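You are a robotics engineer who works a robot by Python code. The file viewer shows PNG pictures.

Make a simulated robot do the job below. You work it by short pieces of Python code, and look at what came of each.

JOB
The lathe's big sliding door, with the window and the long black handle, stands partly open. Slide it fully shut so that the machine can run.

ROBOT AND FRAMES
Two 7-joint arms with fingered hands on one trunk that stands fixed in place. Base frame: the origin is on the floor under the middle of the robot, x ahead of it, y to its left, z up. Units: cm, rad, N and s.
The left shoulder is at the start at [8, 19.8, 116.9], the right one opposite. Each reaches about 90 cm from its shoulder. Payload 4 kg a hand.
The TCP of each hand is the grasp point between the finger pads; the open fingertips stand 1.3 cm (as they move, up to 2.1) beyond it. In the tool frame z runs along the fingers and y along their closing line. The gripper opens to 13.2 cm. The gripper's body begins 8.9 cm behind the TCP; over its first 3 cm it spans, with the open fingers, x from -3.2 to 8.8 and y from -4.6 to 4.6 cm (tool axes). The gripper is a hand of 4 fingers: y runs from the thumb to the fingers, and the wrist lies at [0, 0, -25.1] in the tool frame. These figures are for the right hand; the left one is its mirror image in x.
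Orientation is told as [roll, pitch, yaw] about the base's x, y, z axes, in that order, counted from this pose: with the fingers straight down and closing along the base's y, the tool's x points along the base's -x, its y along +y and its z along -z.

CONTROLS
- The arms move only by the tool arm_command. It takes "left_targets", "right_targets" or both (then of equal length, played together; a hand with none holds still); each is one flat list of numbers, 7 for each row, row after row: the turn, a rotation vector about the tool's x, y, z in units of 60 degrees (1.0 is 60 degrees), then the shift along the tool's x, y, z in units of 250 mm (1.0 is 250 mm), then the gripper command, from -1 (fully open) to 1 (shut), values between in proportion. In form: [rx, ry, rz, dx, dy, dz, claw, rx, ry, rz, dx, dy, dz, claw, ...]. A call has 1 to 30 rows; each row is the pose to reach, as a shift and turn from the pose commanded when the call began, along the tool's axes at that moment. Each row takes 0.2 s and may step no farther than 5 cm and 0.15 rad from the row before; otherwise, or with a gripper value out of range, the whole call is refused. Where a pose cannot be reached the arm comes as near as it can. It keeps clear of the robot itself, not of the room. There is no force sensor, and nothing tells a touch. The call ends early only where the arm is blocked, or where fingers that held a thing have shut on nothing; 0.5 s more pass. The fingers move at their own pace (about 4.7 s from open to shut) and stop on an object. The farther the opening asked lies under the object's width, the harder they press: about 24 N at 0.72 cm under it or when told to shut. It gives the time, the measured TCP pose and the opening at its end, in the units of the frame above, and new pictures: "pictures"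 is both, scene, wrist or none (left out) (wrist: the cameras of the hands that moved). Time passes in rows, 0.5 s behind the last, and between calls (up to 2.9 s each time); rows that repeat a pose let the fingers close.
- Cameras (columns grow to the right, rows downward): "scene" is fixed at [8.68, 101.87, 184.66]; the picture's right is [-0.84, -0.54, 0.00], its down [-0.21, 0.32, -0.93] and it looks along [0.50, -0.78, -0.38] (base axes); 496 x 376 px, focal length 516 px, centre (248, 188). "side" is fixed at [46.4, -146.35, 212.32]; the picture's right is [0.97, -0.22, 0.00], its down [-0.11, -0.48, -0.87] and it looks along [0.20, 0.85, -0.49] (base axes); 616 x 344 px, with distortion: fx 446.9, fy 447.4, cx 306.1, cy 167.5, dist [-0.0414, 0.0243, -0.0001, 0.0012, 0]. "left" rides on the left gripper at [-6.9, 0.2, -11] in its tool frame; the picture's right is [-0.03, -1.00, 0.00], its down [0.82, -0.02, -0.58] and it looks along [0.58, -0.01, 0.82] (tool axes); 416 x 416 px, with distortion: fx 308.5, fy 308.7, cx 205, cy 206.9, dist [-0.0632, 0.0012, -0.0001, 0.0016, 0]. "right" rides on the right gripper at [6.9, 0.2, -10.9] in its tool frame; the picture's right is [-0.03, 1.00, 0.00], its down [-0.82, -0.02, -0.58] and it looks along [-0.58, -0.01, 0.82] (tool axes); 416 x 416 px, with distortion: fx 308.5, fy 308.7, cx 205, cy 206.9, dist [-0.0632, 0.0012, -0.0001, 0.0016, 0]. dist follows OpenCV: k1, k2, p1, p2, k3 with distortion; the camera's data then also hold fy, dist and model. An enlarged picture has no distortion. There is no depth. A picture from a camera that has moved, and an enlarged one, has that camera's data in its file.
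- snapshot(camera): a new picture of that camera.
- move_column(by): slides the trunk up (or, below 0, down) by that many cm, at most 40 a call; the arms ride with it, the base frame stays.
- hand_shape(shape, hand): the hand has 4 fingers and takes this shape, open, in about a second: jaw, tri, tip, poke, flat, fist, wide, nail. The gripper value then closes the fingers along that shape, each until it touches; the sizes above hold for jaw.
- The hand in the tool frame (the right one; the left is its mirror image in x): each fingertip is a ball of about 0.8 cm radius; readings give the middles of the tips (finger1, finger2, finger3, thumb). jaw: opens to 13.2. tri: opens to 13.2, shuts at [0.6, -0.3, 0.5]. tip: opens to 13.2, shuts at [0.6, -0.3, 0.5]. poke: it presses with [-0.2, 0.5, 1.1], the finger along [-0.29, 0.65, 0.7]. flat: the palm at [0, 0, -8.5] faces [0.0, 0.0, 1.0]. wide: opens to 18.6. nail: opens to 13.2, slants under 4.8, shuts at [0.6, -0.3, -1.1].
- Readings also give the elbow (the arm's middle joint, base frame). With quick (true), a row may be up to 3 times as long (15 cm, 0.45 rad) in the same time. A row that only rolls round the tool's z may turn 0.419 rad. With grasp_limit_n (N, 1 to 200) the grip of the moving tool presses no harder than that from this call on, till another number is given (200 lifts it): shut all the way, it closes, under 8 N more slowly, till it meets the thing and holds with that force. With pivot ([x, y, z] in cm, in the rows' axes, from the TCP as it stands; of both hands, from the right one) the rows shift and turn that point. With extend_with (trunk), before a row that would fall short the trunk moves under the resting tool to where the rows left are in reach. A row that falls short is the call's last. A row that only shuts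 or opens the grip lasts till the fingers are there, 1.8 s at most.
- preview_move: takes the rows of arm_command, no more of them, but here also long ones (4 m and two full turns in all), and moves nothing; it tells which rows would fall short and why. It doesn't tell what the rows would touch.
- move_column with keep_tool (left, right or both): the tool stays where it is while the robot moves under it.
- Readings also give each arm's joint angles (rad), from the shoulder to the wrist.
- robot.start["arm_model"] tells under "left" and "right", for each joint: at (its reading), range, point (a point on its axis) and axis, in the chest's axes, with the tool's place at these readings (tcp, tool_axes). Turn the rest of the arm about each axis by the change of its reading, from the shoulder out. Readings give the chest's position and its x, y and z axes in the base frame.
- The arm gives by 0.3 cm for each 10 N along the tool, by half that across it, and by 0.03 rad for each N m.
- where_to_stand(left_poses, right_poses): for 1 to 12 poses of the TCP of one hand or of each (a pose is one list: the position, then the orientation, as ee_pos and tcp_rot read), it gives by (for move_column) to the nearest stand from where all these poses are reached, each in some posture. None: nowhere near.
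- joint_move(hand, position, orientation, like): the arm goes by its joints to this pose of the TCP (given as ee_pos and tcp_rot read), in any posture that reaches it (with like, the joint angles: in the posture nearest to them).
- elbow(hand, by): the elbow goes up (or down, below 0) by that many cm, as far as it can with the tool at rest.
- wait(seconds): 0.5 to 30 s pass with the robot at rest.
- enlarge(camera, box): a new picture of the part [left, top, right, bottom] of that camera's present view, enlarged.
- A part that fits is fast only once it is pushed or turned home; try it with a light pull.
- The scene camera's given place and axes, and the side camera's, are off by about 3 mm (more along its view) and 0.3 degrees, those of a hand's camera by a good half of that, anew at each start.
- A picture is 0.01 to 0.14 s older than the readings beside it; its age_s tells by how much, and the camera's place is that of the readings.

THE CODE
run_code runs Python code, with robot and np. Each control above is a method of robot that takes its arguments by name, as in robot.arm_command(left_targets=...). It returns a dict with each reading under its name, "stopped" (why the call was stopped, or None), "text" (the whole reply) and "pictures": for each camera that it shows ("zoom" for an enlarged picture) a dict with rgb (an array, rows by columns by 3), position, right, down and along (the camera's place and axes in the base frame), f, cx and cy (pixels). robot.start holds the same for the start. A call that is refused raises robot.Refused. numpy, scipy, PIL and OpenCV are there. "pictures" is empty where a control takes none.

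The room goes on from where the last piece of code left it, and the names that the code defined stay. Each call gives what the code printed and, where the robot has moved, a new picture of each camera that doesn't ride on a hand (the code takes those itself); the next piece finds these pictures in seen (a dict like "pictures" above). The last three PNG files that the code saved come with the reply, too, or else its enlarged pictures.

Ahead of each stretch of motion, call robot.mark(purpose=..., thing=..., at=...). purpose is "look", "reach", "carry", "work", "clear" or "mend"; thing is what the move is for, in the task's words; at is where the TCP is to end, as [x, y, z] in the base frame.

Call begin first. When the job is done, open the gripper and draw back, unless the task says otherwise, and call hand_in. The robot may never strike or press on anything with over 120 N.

Request:
begin()

```text
The code runs in /workdir/runs/start0.
clock: 0.0
left_ee_pos: [68.37, 19.72, 115.55]
left_tcp_rot: [0.0, 0.003, 0.001]
left_gripper_width: 13.21
left_shape: jaw
left_fingertips: [[-1.74, 7.41, 0.54], [1.81, 7.48, 0.5], [1.84, -7.46, 0.49], [-1.77, -7.33, 0.57]]
left_joint angles: [0.0, 1.873, 0.037, 0.108, 1.983, 2.712, -2.73]
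left_elbow: [38.64, 19.68, 131.12]
right_ee_pos: [68.3, -19.81, 110.33]
right_tcp_rot: [0.0, 0.0, -0.001]
right_gripper_width: 13.21
right_shape: jaw
right_fingertips: [[1.78, 7.39, 0.43], [-1.84, 7.41, 0.52], [-1.8, -7.43, 0.53], [1.82, -7.37, 0.42]]
right_joint angles: [0.0, 1.463, 0.476, 0.126, 1.843, 2.866, 0.272]
right_elbow: [39.16, -19.62, 124.39]
trunk travel left (down, up): [-57.9, 26.1]
chest position: [0.46, -0.06, 116.95]
chest axes: [[1.0, 0.0, -0.0042], [0.0, 1.0, 0.0], [0.0042, 0.0, 1.0]]
at 0 s; pictures: scene, side
```

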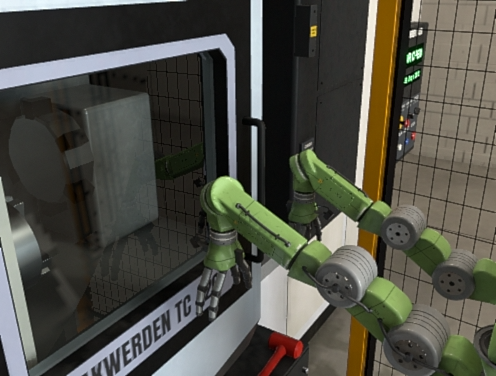

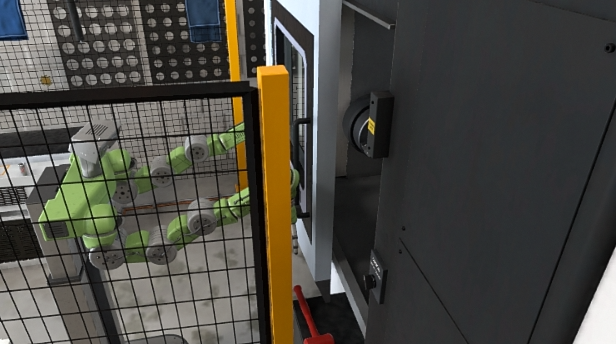

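```python
from PIL import Image
import cv2
print(robot.start.keys())
print(robot.start['arm_model'])
for c,p in robot.start['pictures'].items():
    print(c,{k:v for k,v in p.items() if k!='rgb'})
a=robot.enlarge(camera='scene',box=[200,0,440,376])
b=robot.enlarge(camera='side',box=[250,0,450,344])
for r in (a,b):
    for c,p in r['pictures'].items():
        print(c,{k:v for k,v in p.items() if k!='rgb'},p['rgb'].shape)
```

```text
dict_keys(['stopped', 'text', 'clock', 'left_ee_pos', 'left_tcp_rot', 'left_gripper_width', 'left_shape', 'left_fingertips', 'left_joint angles', 'left_elbow', 'right_ee_pos', 'right_tcp_rot', 'right_gripper_width', 'right_shape', 'right_fingertips', 'right_joint angles', 'right_elbow', 'trunk travel left (down, up)', 'chest position', 'chest axes', 'pictures', 'arm_model'])
{'left': {'at': [0.0, 1.87344, 0.03735, 0.10891, 1.98217, 2.71207, -2.73022], 'range': [[-1.8675, 1.8675], [-1.15192, 2.16421], [-0.45379, 1.65806], [0.03491, 2.56563], [-2.86234, 2.86234], [-2.86234, 2.86234], [-3.00197, 3.00197]], 'point': [[7.47, 19.76, 10.05], [7.51, 19.75, 0.05], [23.52, 19.76, 5.12], [38.12, 19.76, 14.18], [48.47, 19.76, 15.21], [67.13, 19.76, 24.3], [67.17, 19.75, 17.3]], 'axis': [[-0.0042, 0.0, 1.0], [0.0, -1.0, 0.0], [0.0, -1.0, 0.0], [0.0, -1.0, 0.0], [-0.8991, 0.0, -0.4378], [-0.7972, 0.3462, 0.4946], [-0.0069, 0.0001, 1.0]], 'slides': [False, False, False, False, False, False, False], 'tcp': [67.3, 19.75, -0.84], 'tool_axes': [[-1.0, -0.0001, -0.0069], [-0.0001, 1.0, -0.0001], [0.0069, -0.0001, -1.0]]}, 'right': {'at': [0.0, 1.46259, 0.4763, 0.12584, 1.84237, 2.86531, 0.27157], 'range': [[-1.8675, 1.8675], [-1.15192, 2.16421], [-0.45379, 1.65806], [0.03491, 2.56563], [-2.86234, 2.86234], [-2.86234, 2.86234], [-3.00197, 3.00197]], 'point': [[7.47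, -19.75, 10.05], [7.51, -19.75, 0.05], [24.22, -19.75, -1.7], [38.55, -19.75, 7.77], [48.85, -19.75, 9.27], [67.07, -19.75, 19.18], [67.13, -19.75, 12.18]], 'axis': [[0.0042, 0.0, -1.0], [0.0, -1.0, 0.0], [0.0, -1.0, 0.0], [0.0, -1.0, 0.0], [0.8785, 0.0, 0.4778], [0.838, 0.2322, -0.4938], [0.0075, 0.0003, -1.0]], 'slides': [False, False, False, False, False, False, False], 'tcp': [67.26, -19.74, -5.95], 'tool_axes': [[-1.0, 0.0002, -0.0075], [0.0002, 1.0, 0.0003], [0.0075, 0.0003, -1.0]]}}
scene {'position': array([  8.68, 101.87, 184.66]), 'right': array([-0.8412, -0.5407,  0.    ]), 'down': array([-0.2051,  0.319 , -0.9253]), 'along': array([ 0.5003, -0.7784, -0.3792]), 'f': 516.5, 'cx': 248.0, 'cy': 188.0, 'age_s': 0.03}
right {'position': array([ 61.33, -19.63, 121.26]), 'right': array([0.0235, 0.9998, 0.0011]), 'down': array([ 0.8162, -0.0198,  0.5774]), 'along': array([ 0.5773, -0.0127, -0.8164]), 'f': 308.5, 'cx': 205.0, 'cy': 206.9, 'fy': 308.7, 'dist': array([-0.0632,  0.0012, -0.0001,  0.0016,  0.    ]), 'model': 'radial', 'age_s': 0.017}
left {'position': array([ 75.11,  19.93, 126.41]), 'right': array([ 2.550e-02, -9.997e-01,  7.000e-04]), 'down': array([-0.8153, -0.0205,  0.5786]), 'along': array([-0.5785, -0.0153, -0.8156]), 'f': 308.5, 'cx': 205.0, 'cy': 206.9, 'fy': 308.7, 'dist': array([-0.0632,  0.0012, -0.0001,  0.0016,  0.    ]), 'model': 'radial', 'age_s': 0.031}
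side {'position': array([  46.4 , -146.35,  212.32]), 'right': array([ 0.9745, -0.2246,  0.    ]), 'down': array([-0.1101, -0.4779, -0.8715]), 'along': array([ 0.1957,  0.8492, -0.4904]), 'f': 446.9, 'cx': 306.1, 'cy': 167.5, 'fy': 447.4, 'dist': array([-0.0414,  0.0243, -0.0001,  0.0012,  0.    ]), 'model': 'radial', 'age_s': 0.04}
zoom {'position': array([  8.68, 101.87, 184.66]), 'right': array([-0.8412, -0.5407,  0.    ]), 'down': array([-0.2051,  0.319 , -0.9253]), 'along': array([ 0.5003, -0.7784, -0.3792]), 'f': 516.5, 'cx': 248.0, 'cy': 188.0, 'age_s': 0.03} (376, 496, 3)
zoom {'position': array([  46.4 , -146.35,  212.32]), 'right': array([ 0.9745, -0.2246,  0.    ]), 'down': array([-0.1101, -0.4779, -0.8715]), 'along': array([ 0.1957,  0.8492, -0.4904]), 'f': 447.1, 'cx': 294.8, 'cy': 168.6, 'age_s': 0.04} (346, 616, 3)
at 0 s; pictures: 002_zoom.png, 003_zoom.png
```

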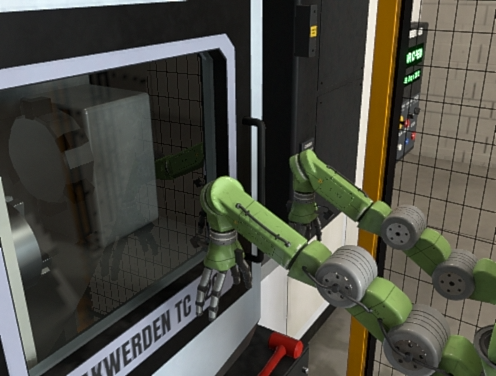

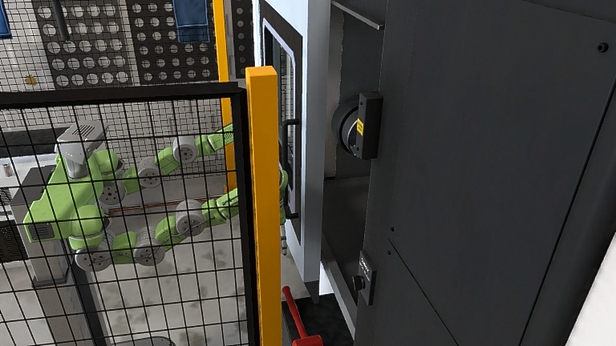

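```python
Z={}
def zoom(name,cam,box,scale=2):
    r=robot.enlarge(camera=cam,box=box)
    p=r['pictures']['zoom']; Z[name]=p
    im=Image.fromarray(p['rgb']); im=im.resize((im.width*scale,im.height*scale),Image.LANCZOS); im.save(name+'.png')
    print(name,{k:v for k,v in p.items() if k!='rgb'},p['rgb'].shape)
    return p
zoom('s1','scene',[200,100,340,206])
zoom('s2','scene',[200,190,340,296])
zoom('d1','side',[250,90,450,230])
```

```text
s1 {'position': array([  8.68, 101.87, 184.66]), 'right': array([-0.8412, -0.5407,  0.    ]), 'down': array([-0.2051,  0.319 , -0.9253]), 'along': array([ 0.5003, -0.7784, -0.3792]), 'f': 1830.0, 'cx': 170.1, 'cy': 312.0, 'age_s': 0.03} (376, 496, 3)
s2 {'position': array([  8.68, 101.87, 184.66]), 'right': array([-0.8412, -0.5407,  0.    ]), 'down': array([-0.2051,  0.319 , -0.9253]), 'along': array([ 0.5003, -0.7784, -0.3792]), 'f': 1830.0, 'cx': 170.1, 'cy': -6.9, 'age_s': 0.03} (376, 496, 3)
d1 {'position': array([  46.4 , -146.35,  212.32]), 'right': array([ 0.9745, -0.2246,  0.    ]), 'down': array([-0.1101, -0.4779, -0.8715]), 'along': array([ 0.1957,  0.8492, -0.4904]), 'f': 1102.7, 'cx': 199.1, 'cy': 191.7, 'age_s': 0.04} (346, 616, 3)
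at 0 s; pictures: s1.png, s2.png, d1.png
```

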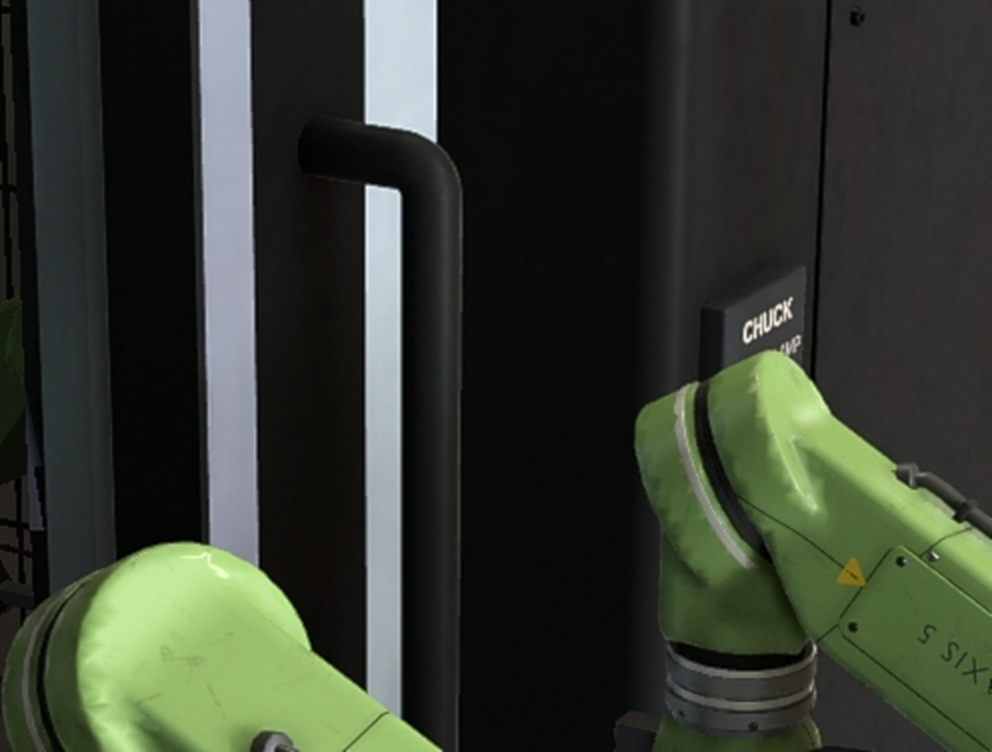

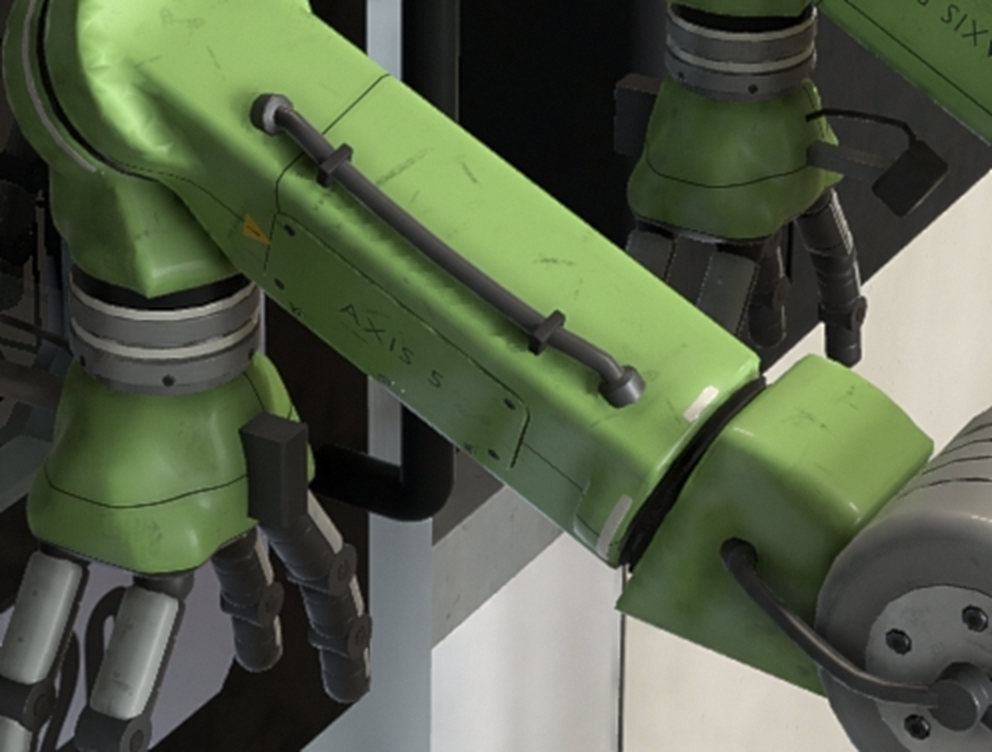

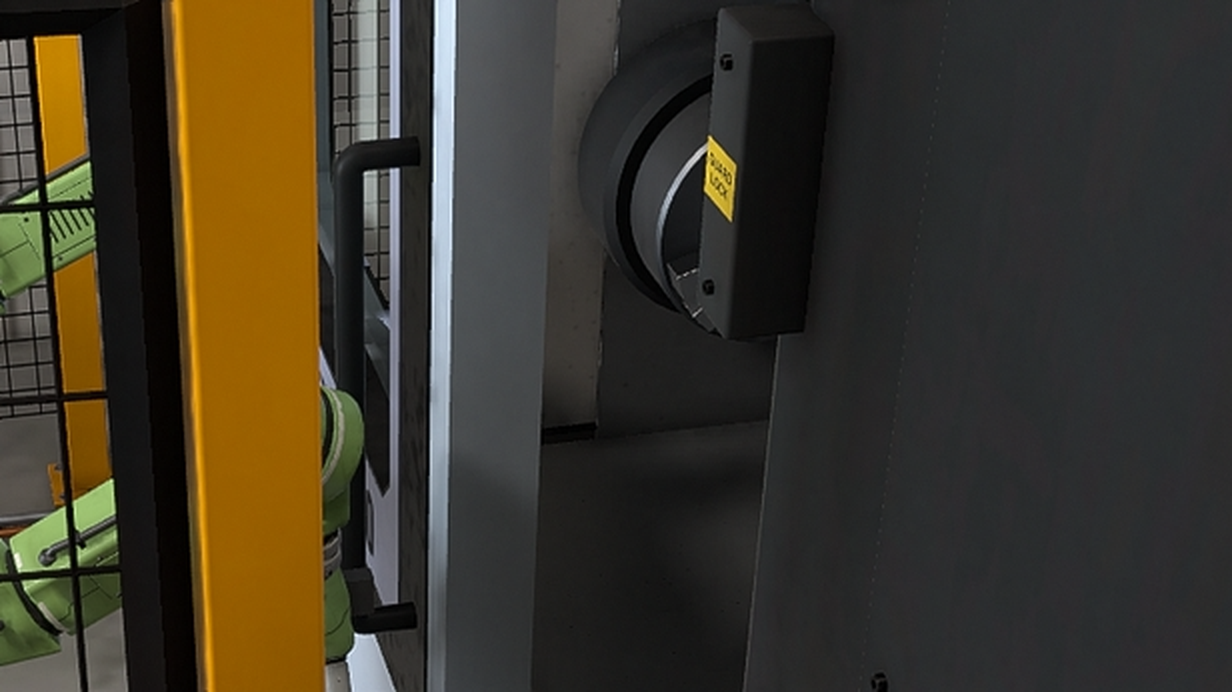

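```python
def ray(p,u,v,s=2):
    u=(u+0.5)/s-0.5 if s!=1 else u; v=(v+0.5)/s-0.5 if s!=1 else v
    if 'dist' in p:
        K=np.array([[p['f'],0,p['cx']],[0,p['fy'],p['cy']],[0,0,1]])
        x,y=cv2.undistortPoints(np.array([[[u,v]]],float),K,np.array(p['dist']))[0,0]
    else:
        x=(u-p['cx'])/p['f']; y=(v-p['cy'])/p['f']
    d=np.array(p['along'])+x*np.array(p['right'])+y*np.array(p['down'])
    return np.array(p['position'],float),d/np.linalg.norm(d)
def tri(*rs):
    A=np.zeros((3,3));b=np.zeros(3)
    for o,d in rs:
        M=np.eye(3)-np.outer(d,d);A+=M;b+=M@o
    X=np.linalg.solve(A,b)
    return X.round(2),[round(float(np.linalg.norm(np.cross(X-o,d))),2) for o,d in rs]
def proj(p,X,s=2):
    q=np.array(X,float)-p['position']
    x=q@p['right']/(q@p['along']);y=q@p['down']/(q@p['along'])
    if 'dist' in p:
        k1,k2,p1,p2,k3=p['dist'];r2=x*x+y*y
        f=1+k1*r2+k2*r2*r2
        x,y=x*f+2*p1*x*y+p2*(r2+2*x*x),y*f+p1*(r2+2*y*y)+2*p2*x*y
    return np.array([(p['f']*x+p['cx']+.5)*s-.5,(p.get('fy',p['f'])*y+p['cy']+.5)*s-.5])
def hit(r,ax,val):
    o,d=r; return (o+d*(val-o[ax])/d[ax]).round(2)
print('top root',tri(ray(Z['s1'],310,146),ray(Z['d1'],417,151)))
print('top corner',tri(ray(Z['s1'],431,160),ray(Z['d1'],348,156)))
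print('bot corner',tri(ray(Z['s2'],427,497),ray(Z['d1'],354,621)))
zoom('s3','scene',[240,0,380,106])
zoom('d2','side',[250,220,450,344])
zoom('s4','scene',[200,250,366,376])
```

```text
top root (array([ 79.86,  -6.73, 150.32]), [0.06, 0.06])
top corner (array([ 74.84,  -6.93, 150.49]), [0.08, 0.08])
bot corner (array([ 74.74,  -6.93, 110.69]), [0.22, 0.22])
s3 {'position': array([  8.68, 101.87, 184.66]), 'right': array([-0.8412, -0.5407,  0.    ]), 'down': array([-0.2051,  0.319 , -0.9253]), 'along': array([ 0.5003, -0.7784, -0.3792]), 'f': 1830.0, 'cx': 28.3, 'cy': 666.1, 'age_s': 0.03} (376, 496, 3)
d2 {'position': array([  46.4 , -146.35,  212.32]), 'right': array([ 0.9745, -0.2246,  0.    ]), 'down': array([-0.1101, -0.4779, -0.8715]), 'along': array([ 0.1957,  0.8492, -0.4904]), 'f': 1235.8, 'cx': 185.7, 'cy': -145.3, 'age_s': 0.04} (346, 616, 3)
s4 {'position': array([  8.68, 101.87, 184.66]), 'right': array([-0.8412, -0.5407,  0.    ]), 'down': array([-0.2051,  0.319 , -0.9253]), 'along': array([ 0.5003, -0.7784, -0.3792]), 'f': 1541.4, 'cx': 143.6, 'cy': -185.0, 'age_s': 0.03} (376, 496, 3)
at 0 s; pictures: s3.png, d2.png, s4.png
```

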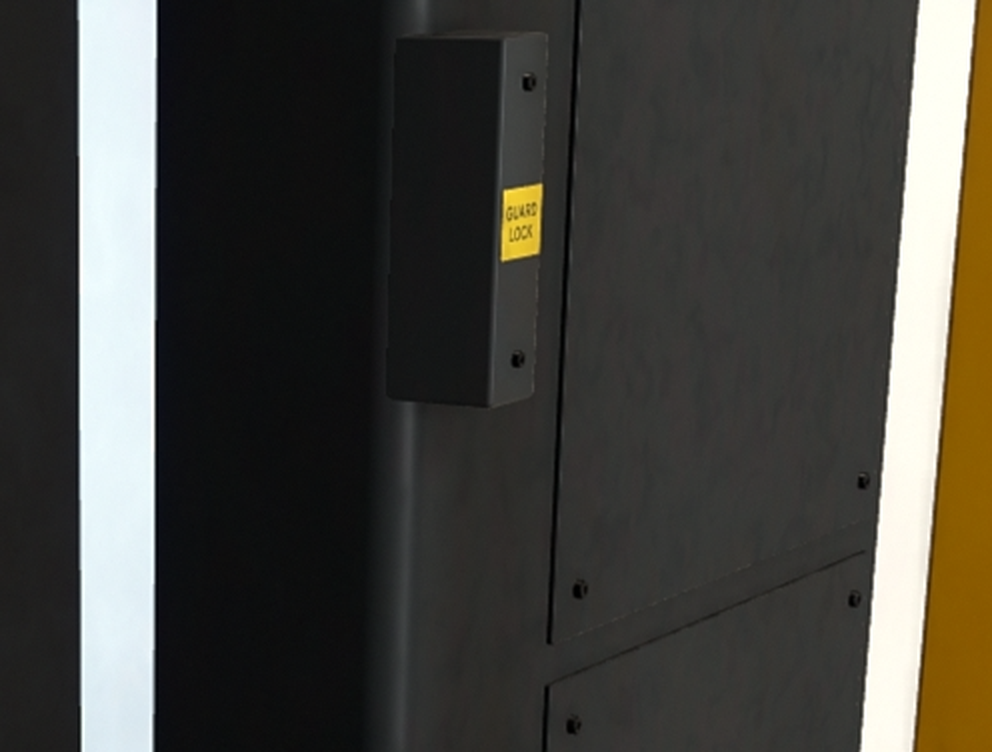

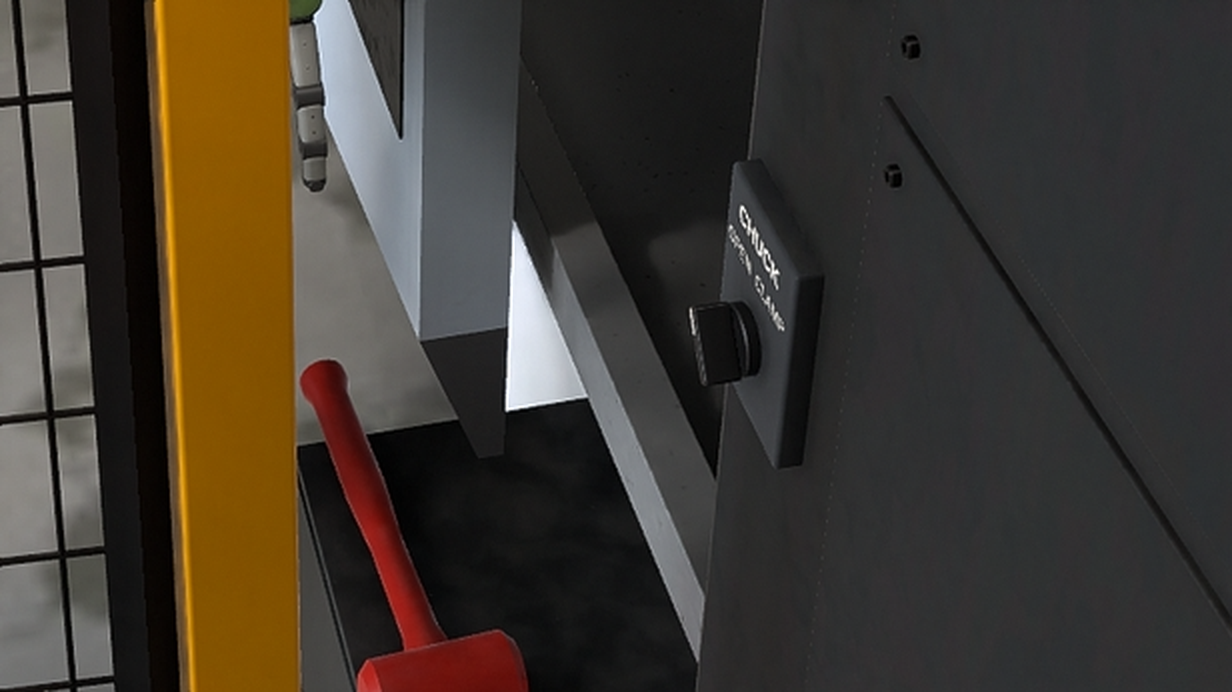

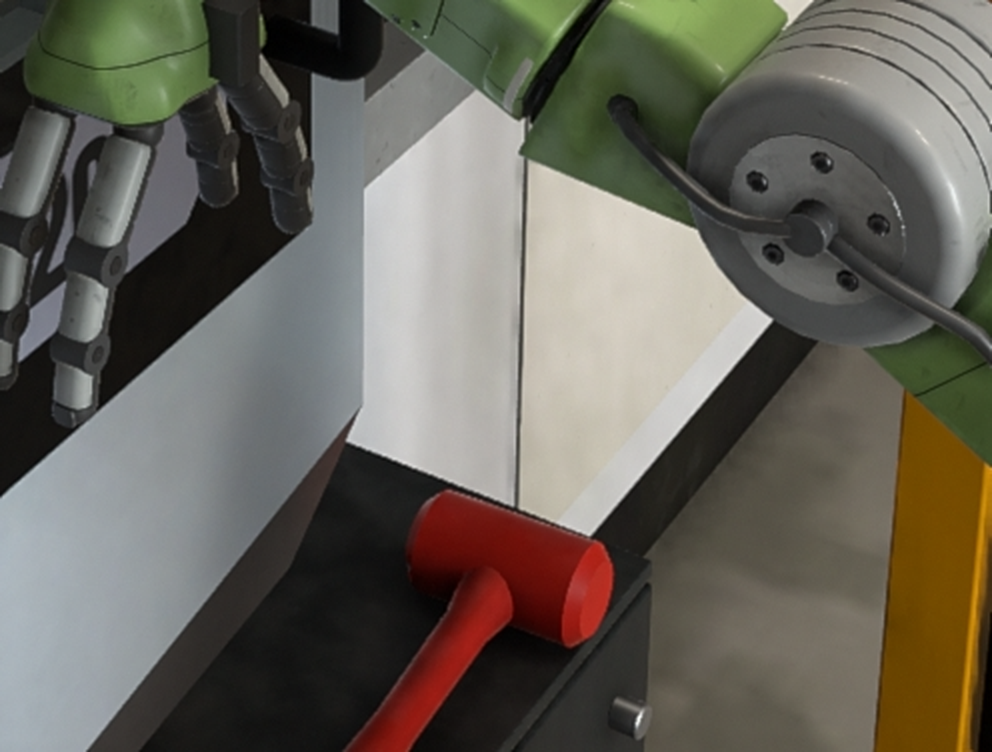

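```python
print('lock screw top',tri(ray(Z['s3'],529,82),ray(Z['d1'],726,62)))
print('lock screw bot',tri(ray(Z['s3'],517,359),ray(Z['d1'],708,287)))
print('lock front top near(+y) corner',tri(ray(Z['s3'],502,39),ray(Z['d1'],720,9)))
print('lock front top far(-y) corner',tri(ray(Z['s3'],548,34),ray(Z['d1'],752,42)))
print('door low corner',tri(ray(Z['s4'],361,408),ray(Z['d2'],420,341)))
print('panel screw a',tri(ray(Z['s3'],580,589),ray(Z['d2'],910,47)))
print('panel screw b',tri(ray(Z['s3'],573,724),ray(Z['d2'],893,176)))
print('chuck plate top +y',tri(ray(Z['s1'],722,311),ray(Z['d2'],735,163)))
print('chuck plate top -y',tri(ray(Z['s1'],806,266),ray(Z['d2'],800,277)))
print('hammer neck',tri(ray(Z['s4'],487,590),ray(Z['d2'],425,645)))
zoom('d3','side',[290,0,490,112])
Image.fromarray(np.hstack([robot.start['pictures']['left']['rgb'],robot.start['pictures']['right']['rgb']])).resize((1664,832)).save('w.png')
zoom('s5','scene',[330,0,496,200])
```

```text
lock screw top (array([ 83.72, -53.68, 174.37]), [0.06, 0.06])
lock screw bot (array([ 83.68, -53.68, 162.4 ]), [0.04, 0.04])
lock front top near(+y) corner (array([ 84.07, -51.52, 176.24]), [0.07, 0.07])
lock front top far(-y) corner (array([ 84.  , -56.01, 176.24]), [0.1, 0.1])
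door low corner (array([ 79.88, -15.76,  83.36]), [0.27, 0.27])
panel screw a (array([ 87.32, -69.84, 148.96]), [0.06, 0.06])
panel screw b (array([ 87.31, -69.86, 142.  ]), [0.05, 0.05])
chuck plate top +y (array([ 86.64, -54.39, 130.28]), [0.03, 0.03])
chuck plate top -y (array([ 86.53, -63.33, 130.44]), [0.1, 0.1])
hammer neck (array([ 77.74, -26.81,  64.46]), [0.21, 0.21])
d3 {'position': array([  46.4 , -146.35,  212.32]), 'right': array([ 0.9745, -0.2246,  0.    ]), 'down': array([-0.1101, -0.4779, -0.8715]), 'along': array([ 0.1957,  0.8492, -0.4904]), 'f': 1364.3, 'cx': 49.6, 'cy': 515.7, 'age_s': 0.04} (346, 616, 3)
s5 {'position': array([  8.68, 101.87, 184.66]), 'right': array([-0.8412, -0.5407,  0.    ]), 'down': array([-0.2051,  0.319 , -0.9253]), 'along': array([ 0.5003, -0.7784, -0.3792]), 'f': 971.1, 'cx': 29.8, 'cy': 353.4, 'age_s': 0.03} (376, 496, 3)
at 0 s; pictures: d3.png, w.png, s5.png
```

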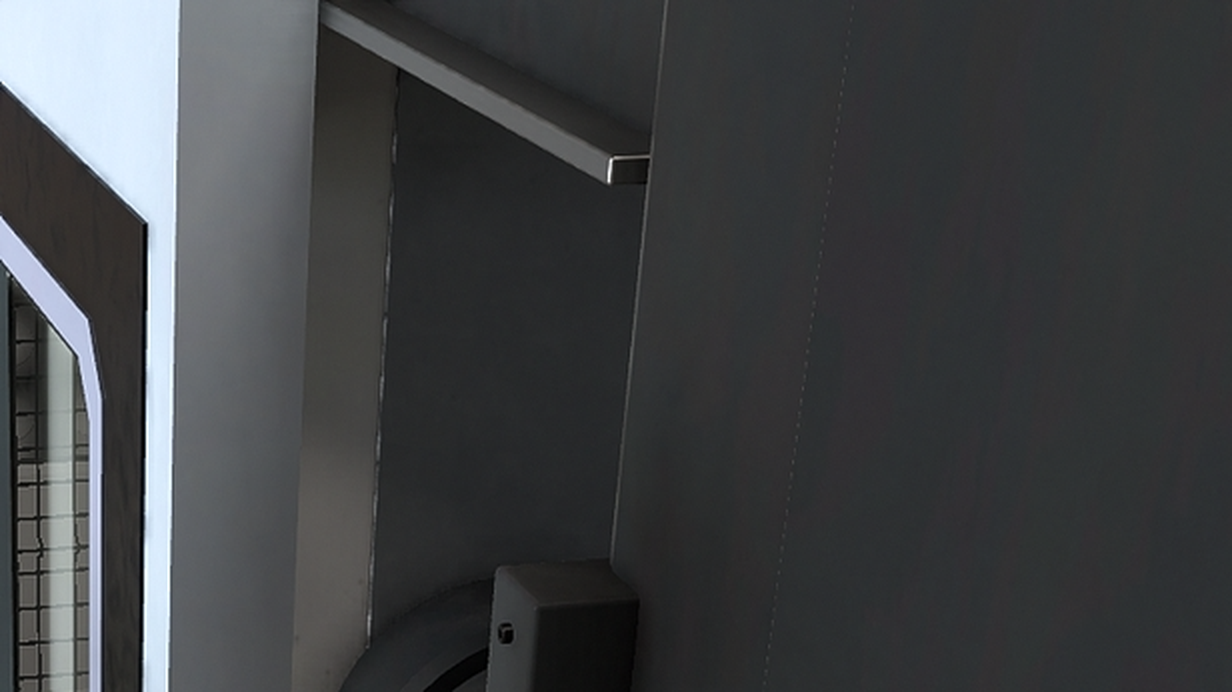

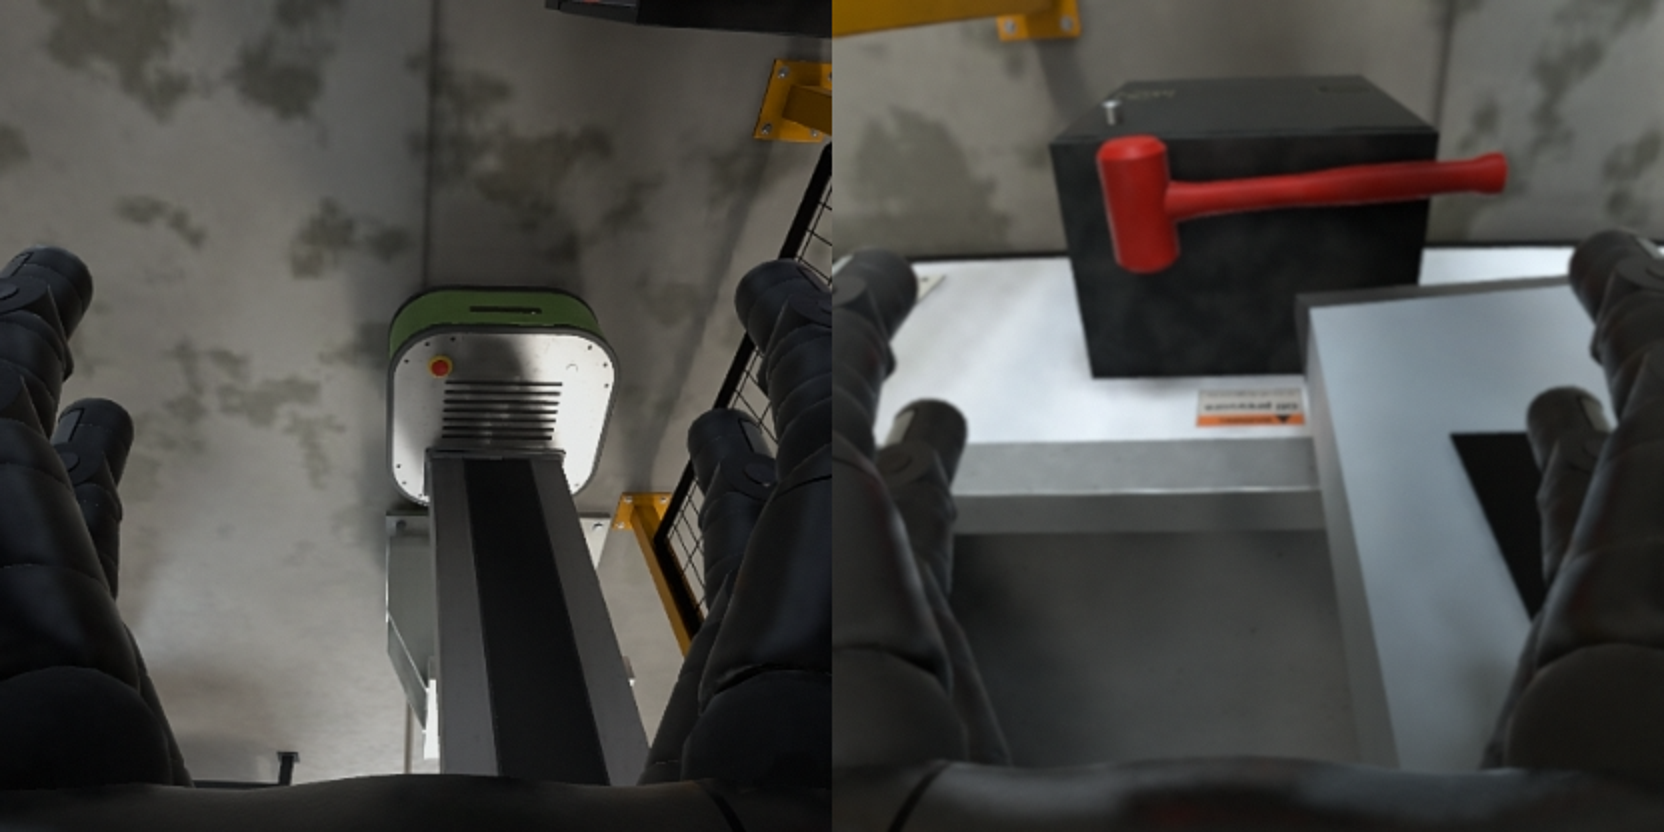

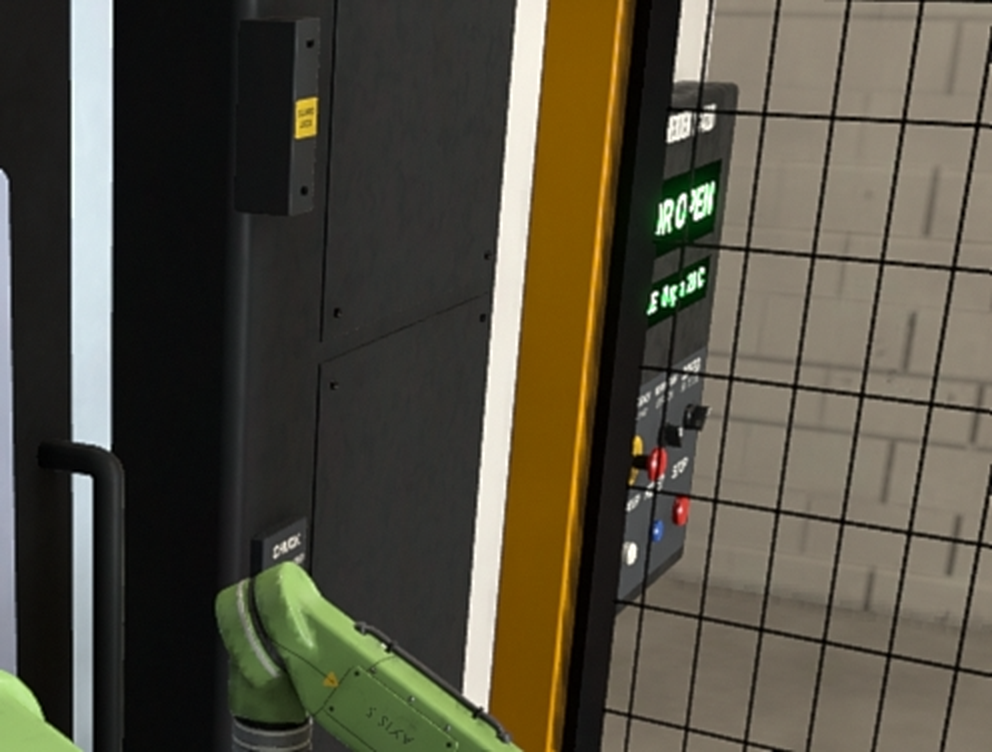

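```python
from scipy.spatial.transform import Rotation as Rot, Slerp
PS=robot.start['pictures']
print('door low edge',hit(ray(Z['s4'],361,408),2,83.36),hit(ray(Z['s4'],88,750),2,83.36))
print('door low edge wrist',hit(ray(PS['right'],1309-832,309),2,83.36),hit(ray(PS['right'],1568-832,286),2,83.36))
print('door low edge side',hit(ray(Z['d2'],420,341),2,83.36),hit(ray(Z['d2'],328,130),2,83.36))
print('post base',hit(ray(PS['right'],1040-832,15),2,0))
print('post', tri(ray(PS['scene'],383,60,1),ray(PS['side'],276,150,1)))
for z in (150,170,180,185,190): print(z,hit(ray(PS['side'],272,70,1),2,z))
R0=np.diag([-1.,1,-1])
def Rm(rpy): return Rot.from_euler('xyz',rpy).as_matrix()@R0
def rows(p0,Rs,poses):
    out=[]
    for p,R,g in poses:
        out+=list(Rot.from_matrix(Rs.T@R).as_rotvec()/(np.pi/3))+list(Rs.T@(np.array(p)-p0)/25)+[g]
    return [float(x) for x in out]
p0=np.array(robot.start['right_ee_pos']);Rs=Rm(robot.start['right_tcp_rot'])
Rg=Rm([0,-np.pi/2,0]);print(Rg.round(2))
pre=np.array([68.5,-6.93,129.])
N=16
def ease(t): return 0.5*t+0.5*(3*t*t-2*t**3)
poses=[]
for i in range(1,N+1):
    s=ease(i/N)
    p=p0+(pre-p0)*s; p[0]-=3.0*np.sin(np.pi*s)
    poses.append((p,Rm([0,-np.pi/2*s,0]),-1+0.8*s))
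rest=[([75.5,-6.93,129],Rg,0)]+[([75.5,y,129],Rg,0) for y in (-14,-21,-28,-35,-43)]+[([64,-43,129],Rg,0)]
r=robot.preview_move(right_targets=rows(p0,Rs,poses+rest));print(r['text'])
```

```text
door low edge [ 79.55 -15.68  83.36] [76.71 12.99 83.36]
door low edge wrist [ 79.57 -15.55  83.36] [78.18  1.73 83.36]
door low edge side [ 80.14 -15.6   83.36] [78.65  9.56 83.36]
post base [ 63.5  -53.95   0.  ]
post (array([ 60.17, -50.82, 162.29]), [0.99, 0.99])
150 [ 76.55  55.28 150.  ]
170 [ 66.87  -9.43 170.  ]
180 [ 62.04 -41.78 180.  ]
185 [ 59.62 -57.96 185.  ]
190 [ 57.2  -74.14 190.  ]
[[-0.  0.  1.]
 [ 0.  1.  0.]
 [-1.  0. -0.]]
right hand would fall short: row 20, 21, 22, 23 (row 20: joint 5 at its end (1 is at the shoulder); short by 1.9 cm and 0.0 rad; another posture of the arm reaches the last pose; with extend_with the robot looks for a place from which the rows are in reach)
right fingertips at the last pose, as now bent (base frame): [[64.1, -35.5, 127.3], [64.1, -35.5, 130.9], [64.1, -50.3, 130.9], [64.1, -50.3, 127.3]]
at 0 s; pictures: scene, side
```

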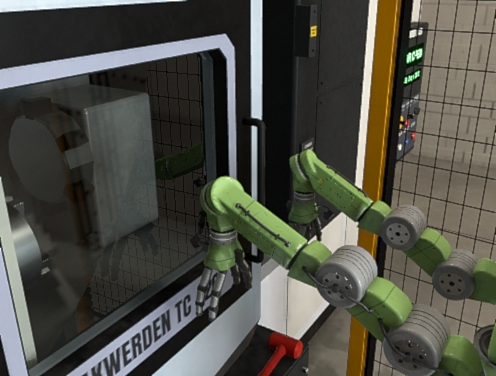

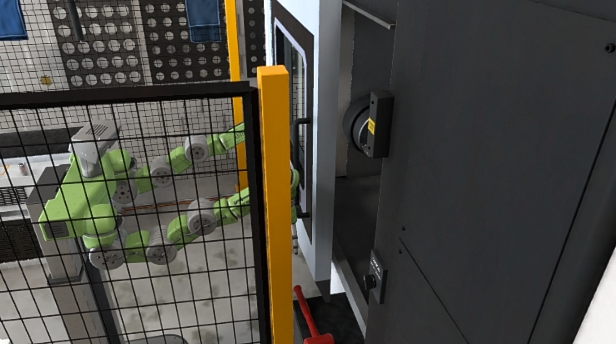

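```python
zoom('d4','side',[210,45,350,125])
zoom('s6','scene',[0,0,264,200])
r=robot.enlarge(camera='right',box=[40,0,160,120]);p=r['pictures']['zoom'];Z['w1']=p;Image.fromarray(p['rgb']).resize((832,832),Image.LANCZOS).save('w1.png')
```

```text
d4 {'position': array([  46.4 , -146.35,  212.32]), 'right': array([ 0.9745, -0.2246,  0.    ]), 'down': array([-0.1101, -0.4779, -0.8715]), 'along': array([ 0.1957,  0.8492, -0.4904]), 'f': 1923.7, 'cx': 421.2, 'cy': 529.2, 'age_s': 0.04} (346, 616, 3)
s6 {'position': array([  8.68, 101.87, 184.66]), 'right': array([-0.8412, -0.5407,  0.    ]), 'down': array([-0.2051,  0.319 , -0.9253]), 'along': array([ 0.5003, -0.7784, -0.3792]), 'f': 970.4, 'cx': 465.9, 'cy': 353.2, 'age_s': 0.03} (376, 496, 3)
at 0 s; pictures: d4.png, s6.png, w1.png
```

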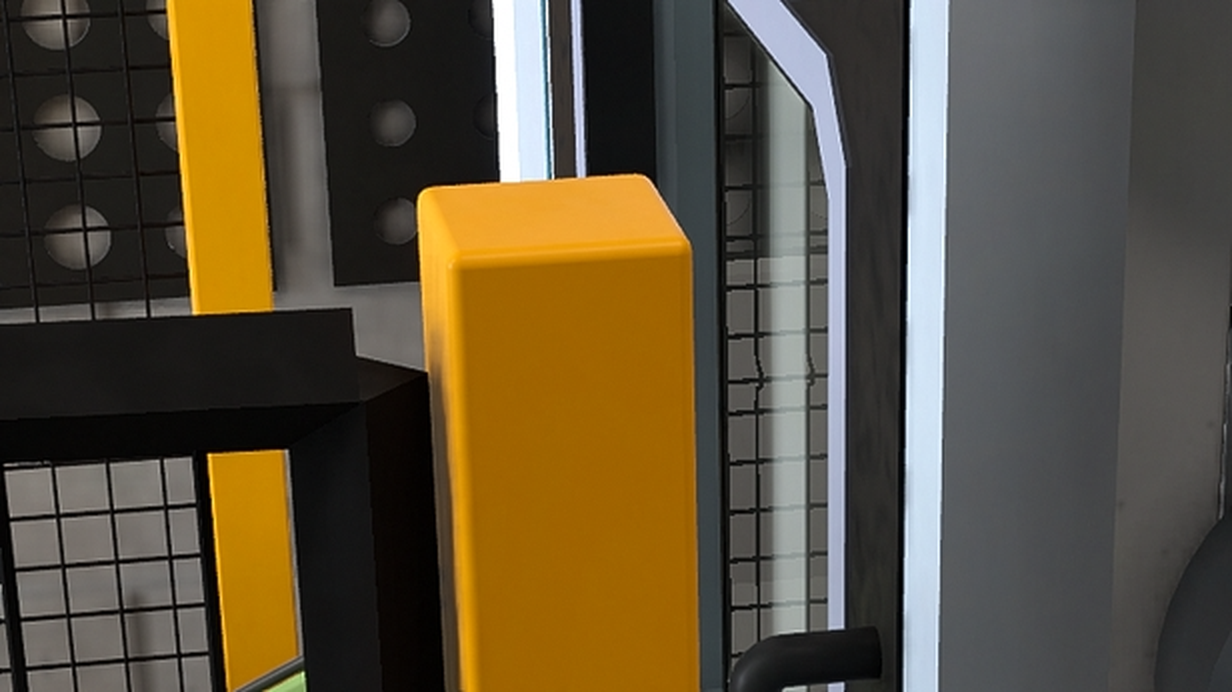

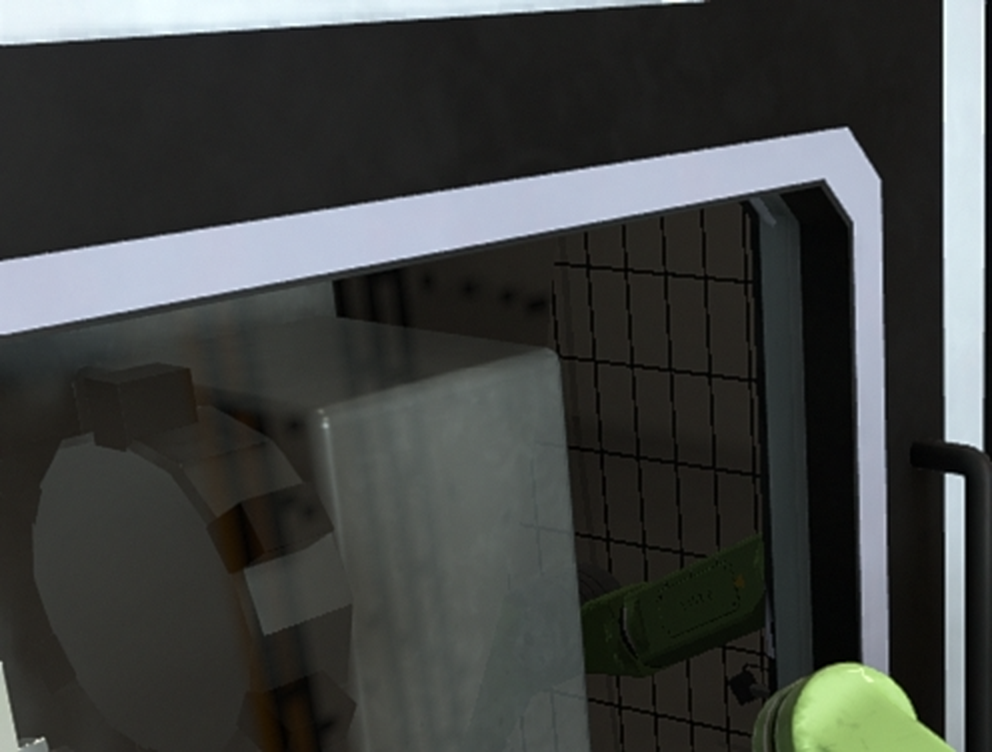

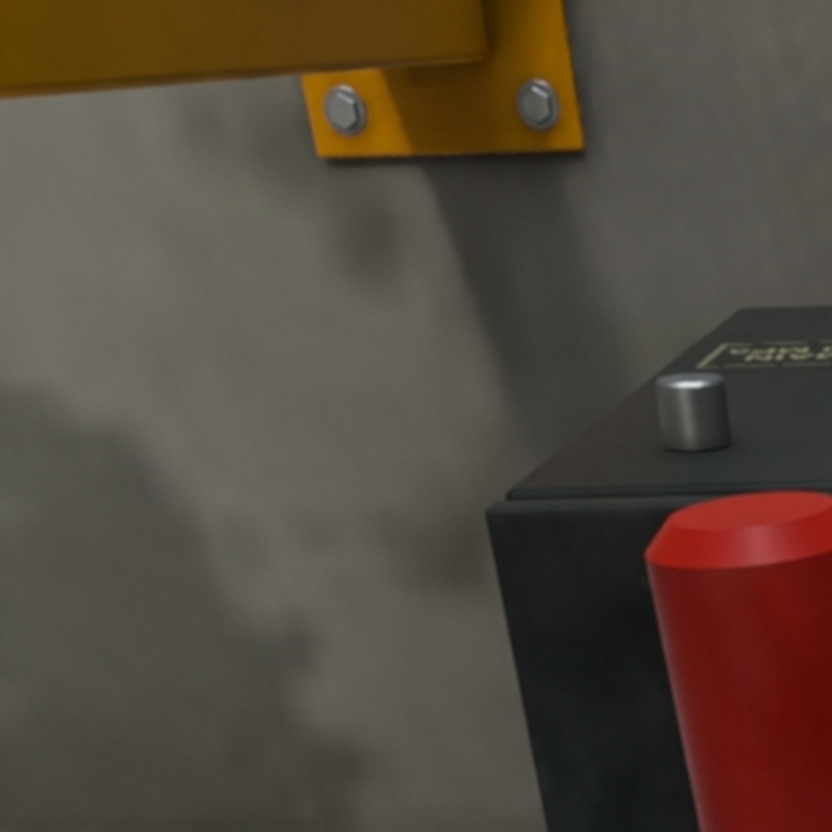

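```python
print(Z['w1']['rgb'].shape)
print('plate',hit(ray(Z['w1'],318,156),2,0.8),hit(ray(Z['w1'],584,149),2,0.8),'post corner',hit(ray(Z['w1'],487,61),2,0.8))
for z in (182,183,184,185):
    print(z,[hit(ray(Z['d4'],*q),2,z) for q in [(420,188),(648,174),(692,244),(452,260)]])
print('win corner',tri(ray(Z['s6'],848,127),ray(Z['d4'],827,54)),tri(ray(Z['s6'],881,180),ray(Z['d4'],846,168)))
zc=tri(ray(Z['s6'],848,127),ray(Z['d4'],827,54))[0][2]
print('win top',hit(ray(Z['s6'],848,127),2,zc),hit(ray(Z['s6'],0,260),2,zc))
for z in (88,90,92):
    print('sill wrist',z,hit(ray(PS['right'],960-832,495),2,z),hit(ray(PS['right'],1315-832,488),2,z),'side',hit(ray(Z['d2'],553,240),2,z),hit(ray(Z['d2'],705,600),2,z))
for z in (190,194):
    print('rail',hit(ray(Z['d3'],322,24),2,z),hit(ray(Z['d3'],608,183),2,z))
print('fence top', [hit(ray(PS['side'],*q,1),2,180) for q in [(0,94),(250,81)]])
print('panel line side',hit(ray(Z['d2'],888,98),2,145.5),hit(ray(Z['d2'],1230,622),2,145.5))
print('panel line scene',hit(ray(Z['s3'],548,686),2,144.5),hit(ray(Z['s3'],862,552),2,144.5))
```

```text
(416, 416, 3)
plate [ 66.94 -61.18   0.8 ] [ 66.96 -47.29   0.8 ] post corner [ 63.07 -51.54   0.8 ]
182 [array([ 58.14, -44.77, 182.  ]), array([ 64.35, -44.87, 182.  ]), array([ 64.33, -51.25, 182.  ]), array([ 58.11, -51.18, 182.  ])]
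183 [array([ 57.75, -48.12, 183.  ]), array([ 63.76, -48.21, 183.  ]), array([ 63.73, -54.38, 183.  ]), array([ 57.73, -54.32, 183.  ])]
184 [array([ 57.37, -51.47, 184.  ]), array([ 63.17, -51.56, 184.  ]), array([ 63.14, -57.52, 184.  ]), array([ 57.34, -57.46, 184.  ])]
185 [array([ 56.98, -54.82, 185.  ]), array([ 62.57, -54.91, 185.  ]), array([ 62.55, -60.66, 185.  ]), array([ 56.96, -60.6 , 185.  ])]
win corner (array([ 79.69,   0.99, 172.54]), [0.07, 0.07]) (array([ 79.65,  -2.5 , 169.01]), [0.06, 0.06])
win top [ 79.25   1.56 172.54] [ 78.1   58.67 172.54]
sill wrist 88 [ 91.65 -41.25  88.  ] [ 91.49 -15.07  88.  ] side [ 91.09 -12.32  88.  ] [ 90.82 -46.37  88.  ]
sill wrist 90 [ 89.83 -39.95  90.  ] [ 89.68 -15.34  90.  ] side [ 90.37 -14.47  90.  ] [ 90.11 -47.97  90.  ]
sill wrist 92 [ 88.01 -38.65  92.  ] [ 87.86 -15.61  92.  ] side [ 89.65 -16.63  92.  ] [ 89.39 -49.58  92.  ]
rail [ 88.23 -12.89 190.  ] [ 88.29 -49.03 190.  ]
rail [ 80.73 -36.81 194.  ] [ 80.78 -66.47 194.  ]
fence top [array([  2.8 , -44.62, 180.  ]), array([ 55.88, -48.83, 180.  ])]
panel line side [ 87.08 -68.88 145.5 ] [ 87.  -97.4 145.5]
panel line scene [ 87.57 -67.05 144.5 ] [  87.98 -111.35  144.5 ]
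at 0 s; pictures: none, as the robot has not moved
```

```python
H=np.array([74.8,-6.93,130.])
def plan(yawdeg,z):
    yaw=np.radians(yawdeg);H[2]=z
    Rg=Rm([0,-np.pi/2,yaw]);zt=Rg[:,2]
    G=H+0.8*zt; pre=H-6*zt
    sl=Slerp([0,1],Rot.from_matrix([Rs,Rg]))
    poses=[];N=16
    for i in range(1,N+1):
        s=ease(i/N)
        p=p0+(pre-p0)*s; p[0]-=3.0*np.sin(np.pi*s)
        poses.append((p,sl(s).as_matrix(),-1+0.9*s))
    rest=[(G,Rg,0)]+[(G+[0,-d,0],Rg,0) for d in (7,14,21,28,33,37)]+[(G+[0,-36,0]-k*zt,Rg,0) for k in (5,10,14)]
    return poses,rest,Rg,G,pre
for yd,z in [(-15,130),(-20,130),(-15,135)]:
    poses,rest,Rg,G,pre=plan(yd,z)
    r=robot.preview_move(right_targets=rows(p0,Rs,poses+rest));print(yd,z,r['text'])
```

```text
-15 130 every row is in reach
right fingertips at the last pose, as now bent (base frame): [[64.1, -32.4, 128.3], [64.1, -32.4, 131.9], [60.2, -46.7, 131.9], [60.2, -46.7, 128.3]]
-20 130 every row is in reach
right fingertips at the last pose, as now bent (base frame): [[65.0, -31.6, 128.3], [65.0, -31.6, 131.9], [60.0, -45.5, 131.9], [60.0, -45.5, 128.3]]
-15 135 every row is in reach
right fingertips at the last pose, as now bent (base frame): [[64.1, -32.4, 133.3], [64.1, -32.4, 136.9], [60.2, -46.7, 136.9], [60.2, -46.7, 133.3]]
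at 0 s; pictures: scene, side
```

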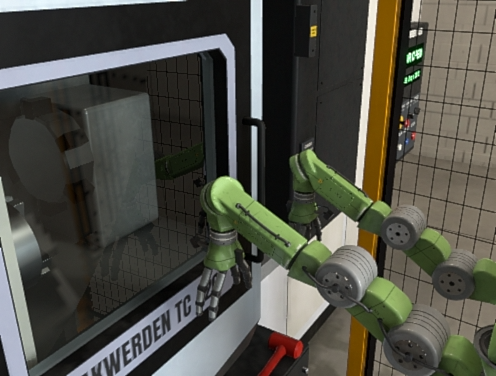

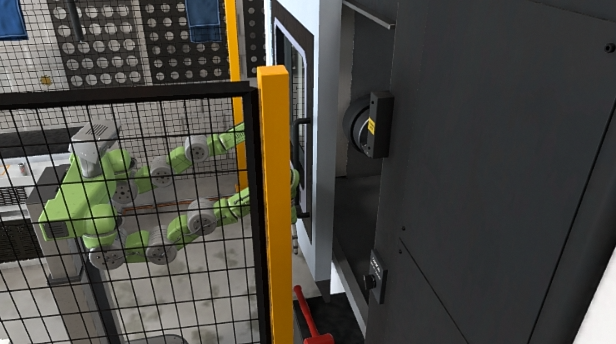

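```python
poses,rest,Rg,G,pre=plan(-15,130)
def show(r):
    for k in ('stopped','clock','right_ee_pos','right_tcp_rot','right_gripper_width','right_fingertips','right_joint angles','right_elbow','left_ee_pos','chest position'): print(k,r.get(k))
robot.mark(purpose='reach',thing="the door's long black handle",at=[float(x) for x in G])
r=robot.arm_command(right_targets=rows(p0,Rs,poses),pictures='wrist');show(r)
cp,cR=poses[-1][0].copy(),Rg
w=r['pictures']['right'];Z['w2']=w
im=cv2.resize(w['rgb'],(832,832),interpolation=cv2.INTER_CUBIC)
im=(255*(im/255.)**0.6).astype(np.uint8)
for z in range(112,152,4):
    u,v=proj(w,[74.8,-6.93,z]);cv2.circle(im,(int(u),int(v)),3,(255,0,0),-1)
Image.fromarray(im).save('w2.png')
```

```text
stopped None
clock 3.8
right_ee_pos [68.92, -5.29, 130.22]
right_tcp_rot [1.361, -1.57, -1.622]
right_gripper_width 7.25
right_fingertips [[1.85, 4.37, 0.44], [-1.78, 4.4, 0.45], [-1.85, -4.41, 0.5], [1.74, -4.39, 0.54]]
right_joint angles [-0.524, 0.525, 0.96, 1.215, 1.869, 1.497, 1.463]
right_elbow [29.86, -7.02, 104.23]
left_ee_pos [68.2, 19.91, 115.44]
chest position [0.33, 0.11, 116.72]
at 4 s; pictures: scene, side, w2.png
```

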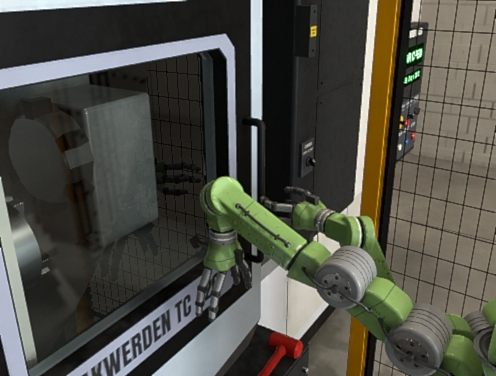

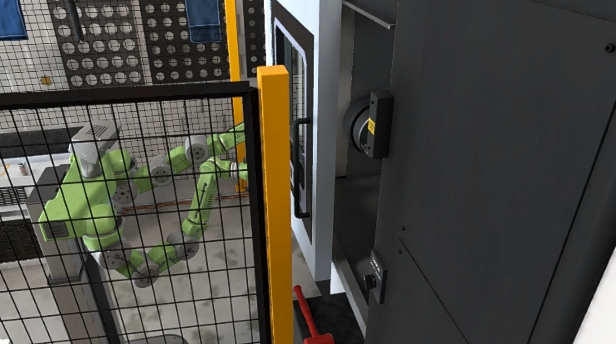

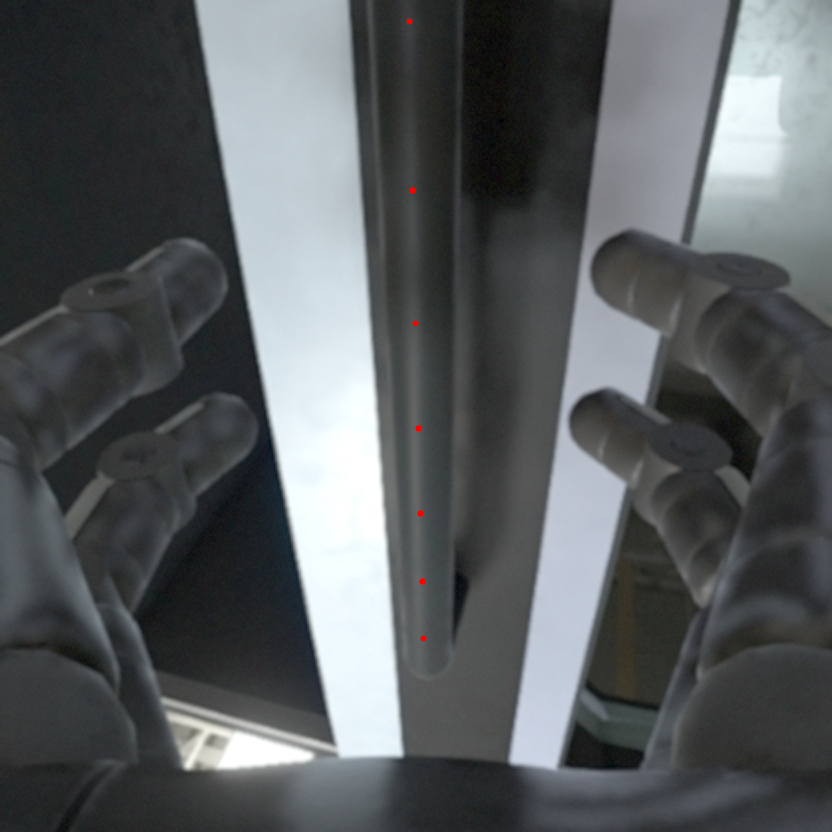

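```python
H=np.array([74.8,-6.8,130.]);zt=Rg[:,2]
G=H+1.2*zt
poses=[(cp+(G-cp)*ease(i/5),Rg,-0.1+0.35*i/5) for i in range(1,6)]+[(G,Rg,1.0)]
robot.mark(purpose='reach',thing="the door's long black handle",at=[float(x) for x in G])
r=robot.arm_command(right_targets=rows(cp,cR,poses),pictures='wrist');show(r)
cp=G.copy()
def wsave(r,n):
    w=r['pictures']['right'];Z[n]=w
    im=cv2.resize(w['rgb'],(832,832),interpolation=cv2.INTER_CUBIC)
    Image.fromarray((255*(im/255.)**0.6).astype(np.uint8)).save(n+'.png')
wsave(r,'w3')
```

```text
stopped None
clock 7.7
right_ee_pos [76.08, -7.2, 129.99]
right_tcp_rot [-1.986, -1.567, 1.722]
right_gripper_width 0.29
right_fingertips [[1.78, 0.61, 0.31], [-1.74, 0.79, 0.25], [-1.79, -0.18, 0.31], [1.79, -0.38, 0.36]]
right_joint angles [-0.417, 0.698, 0.817, 1.063, 1.997, 1.34, 1.571]
right_elbow [33.51, -8.56, 106.44]
left_ee_pos [68.41, 19.76, 115.36]
chest position [0.73, -0.09, 116.74]
at 8 s; pictures: scene, side, w3.png
```

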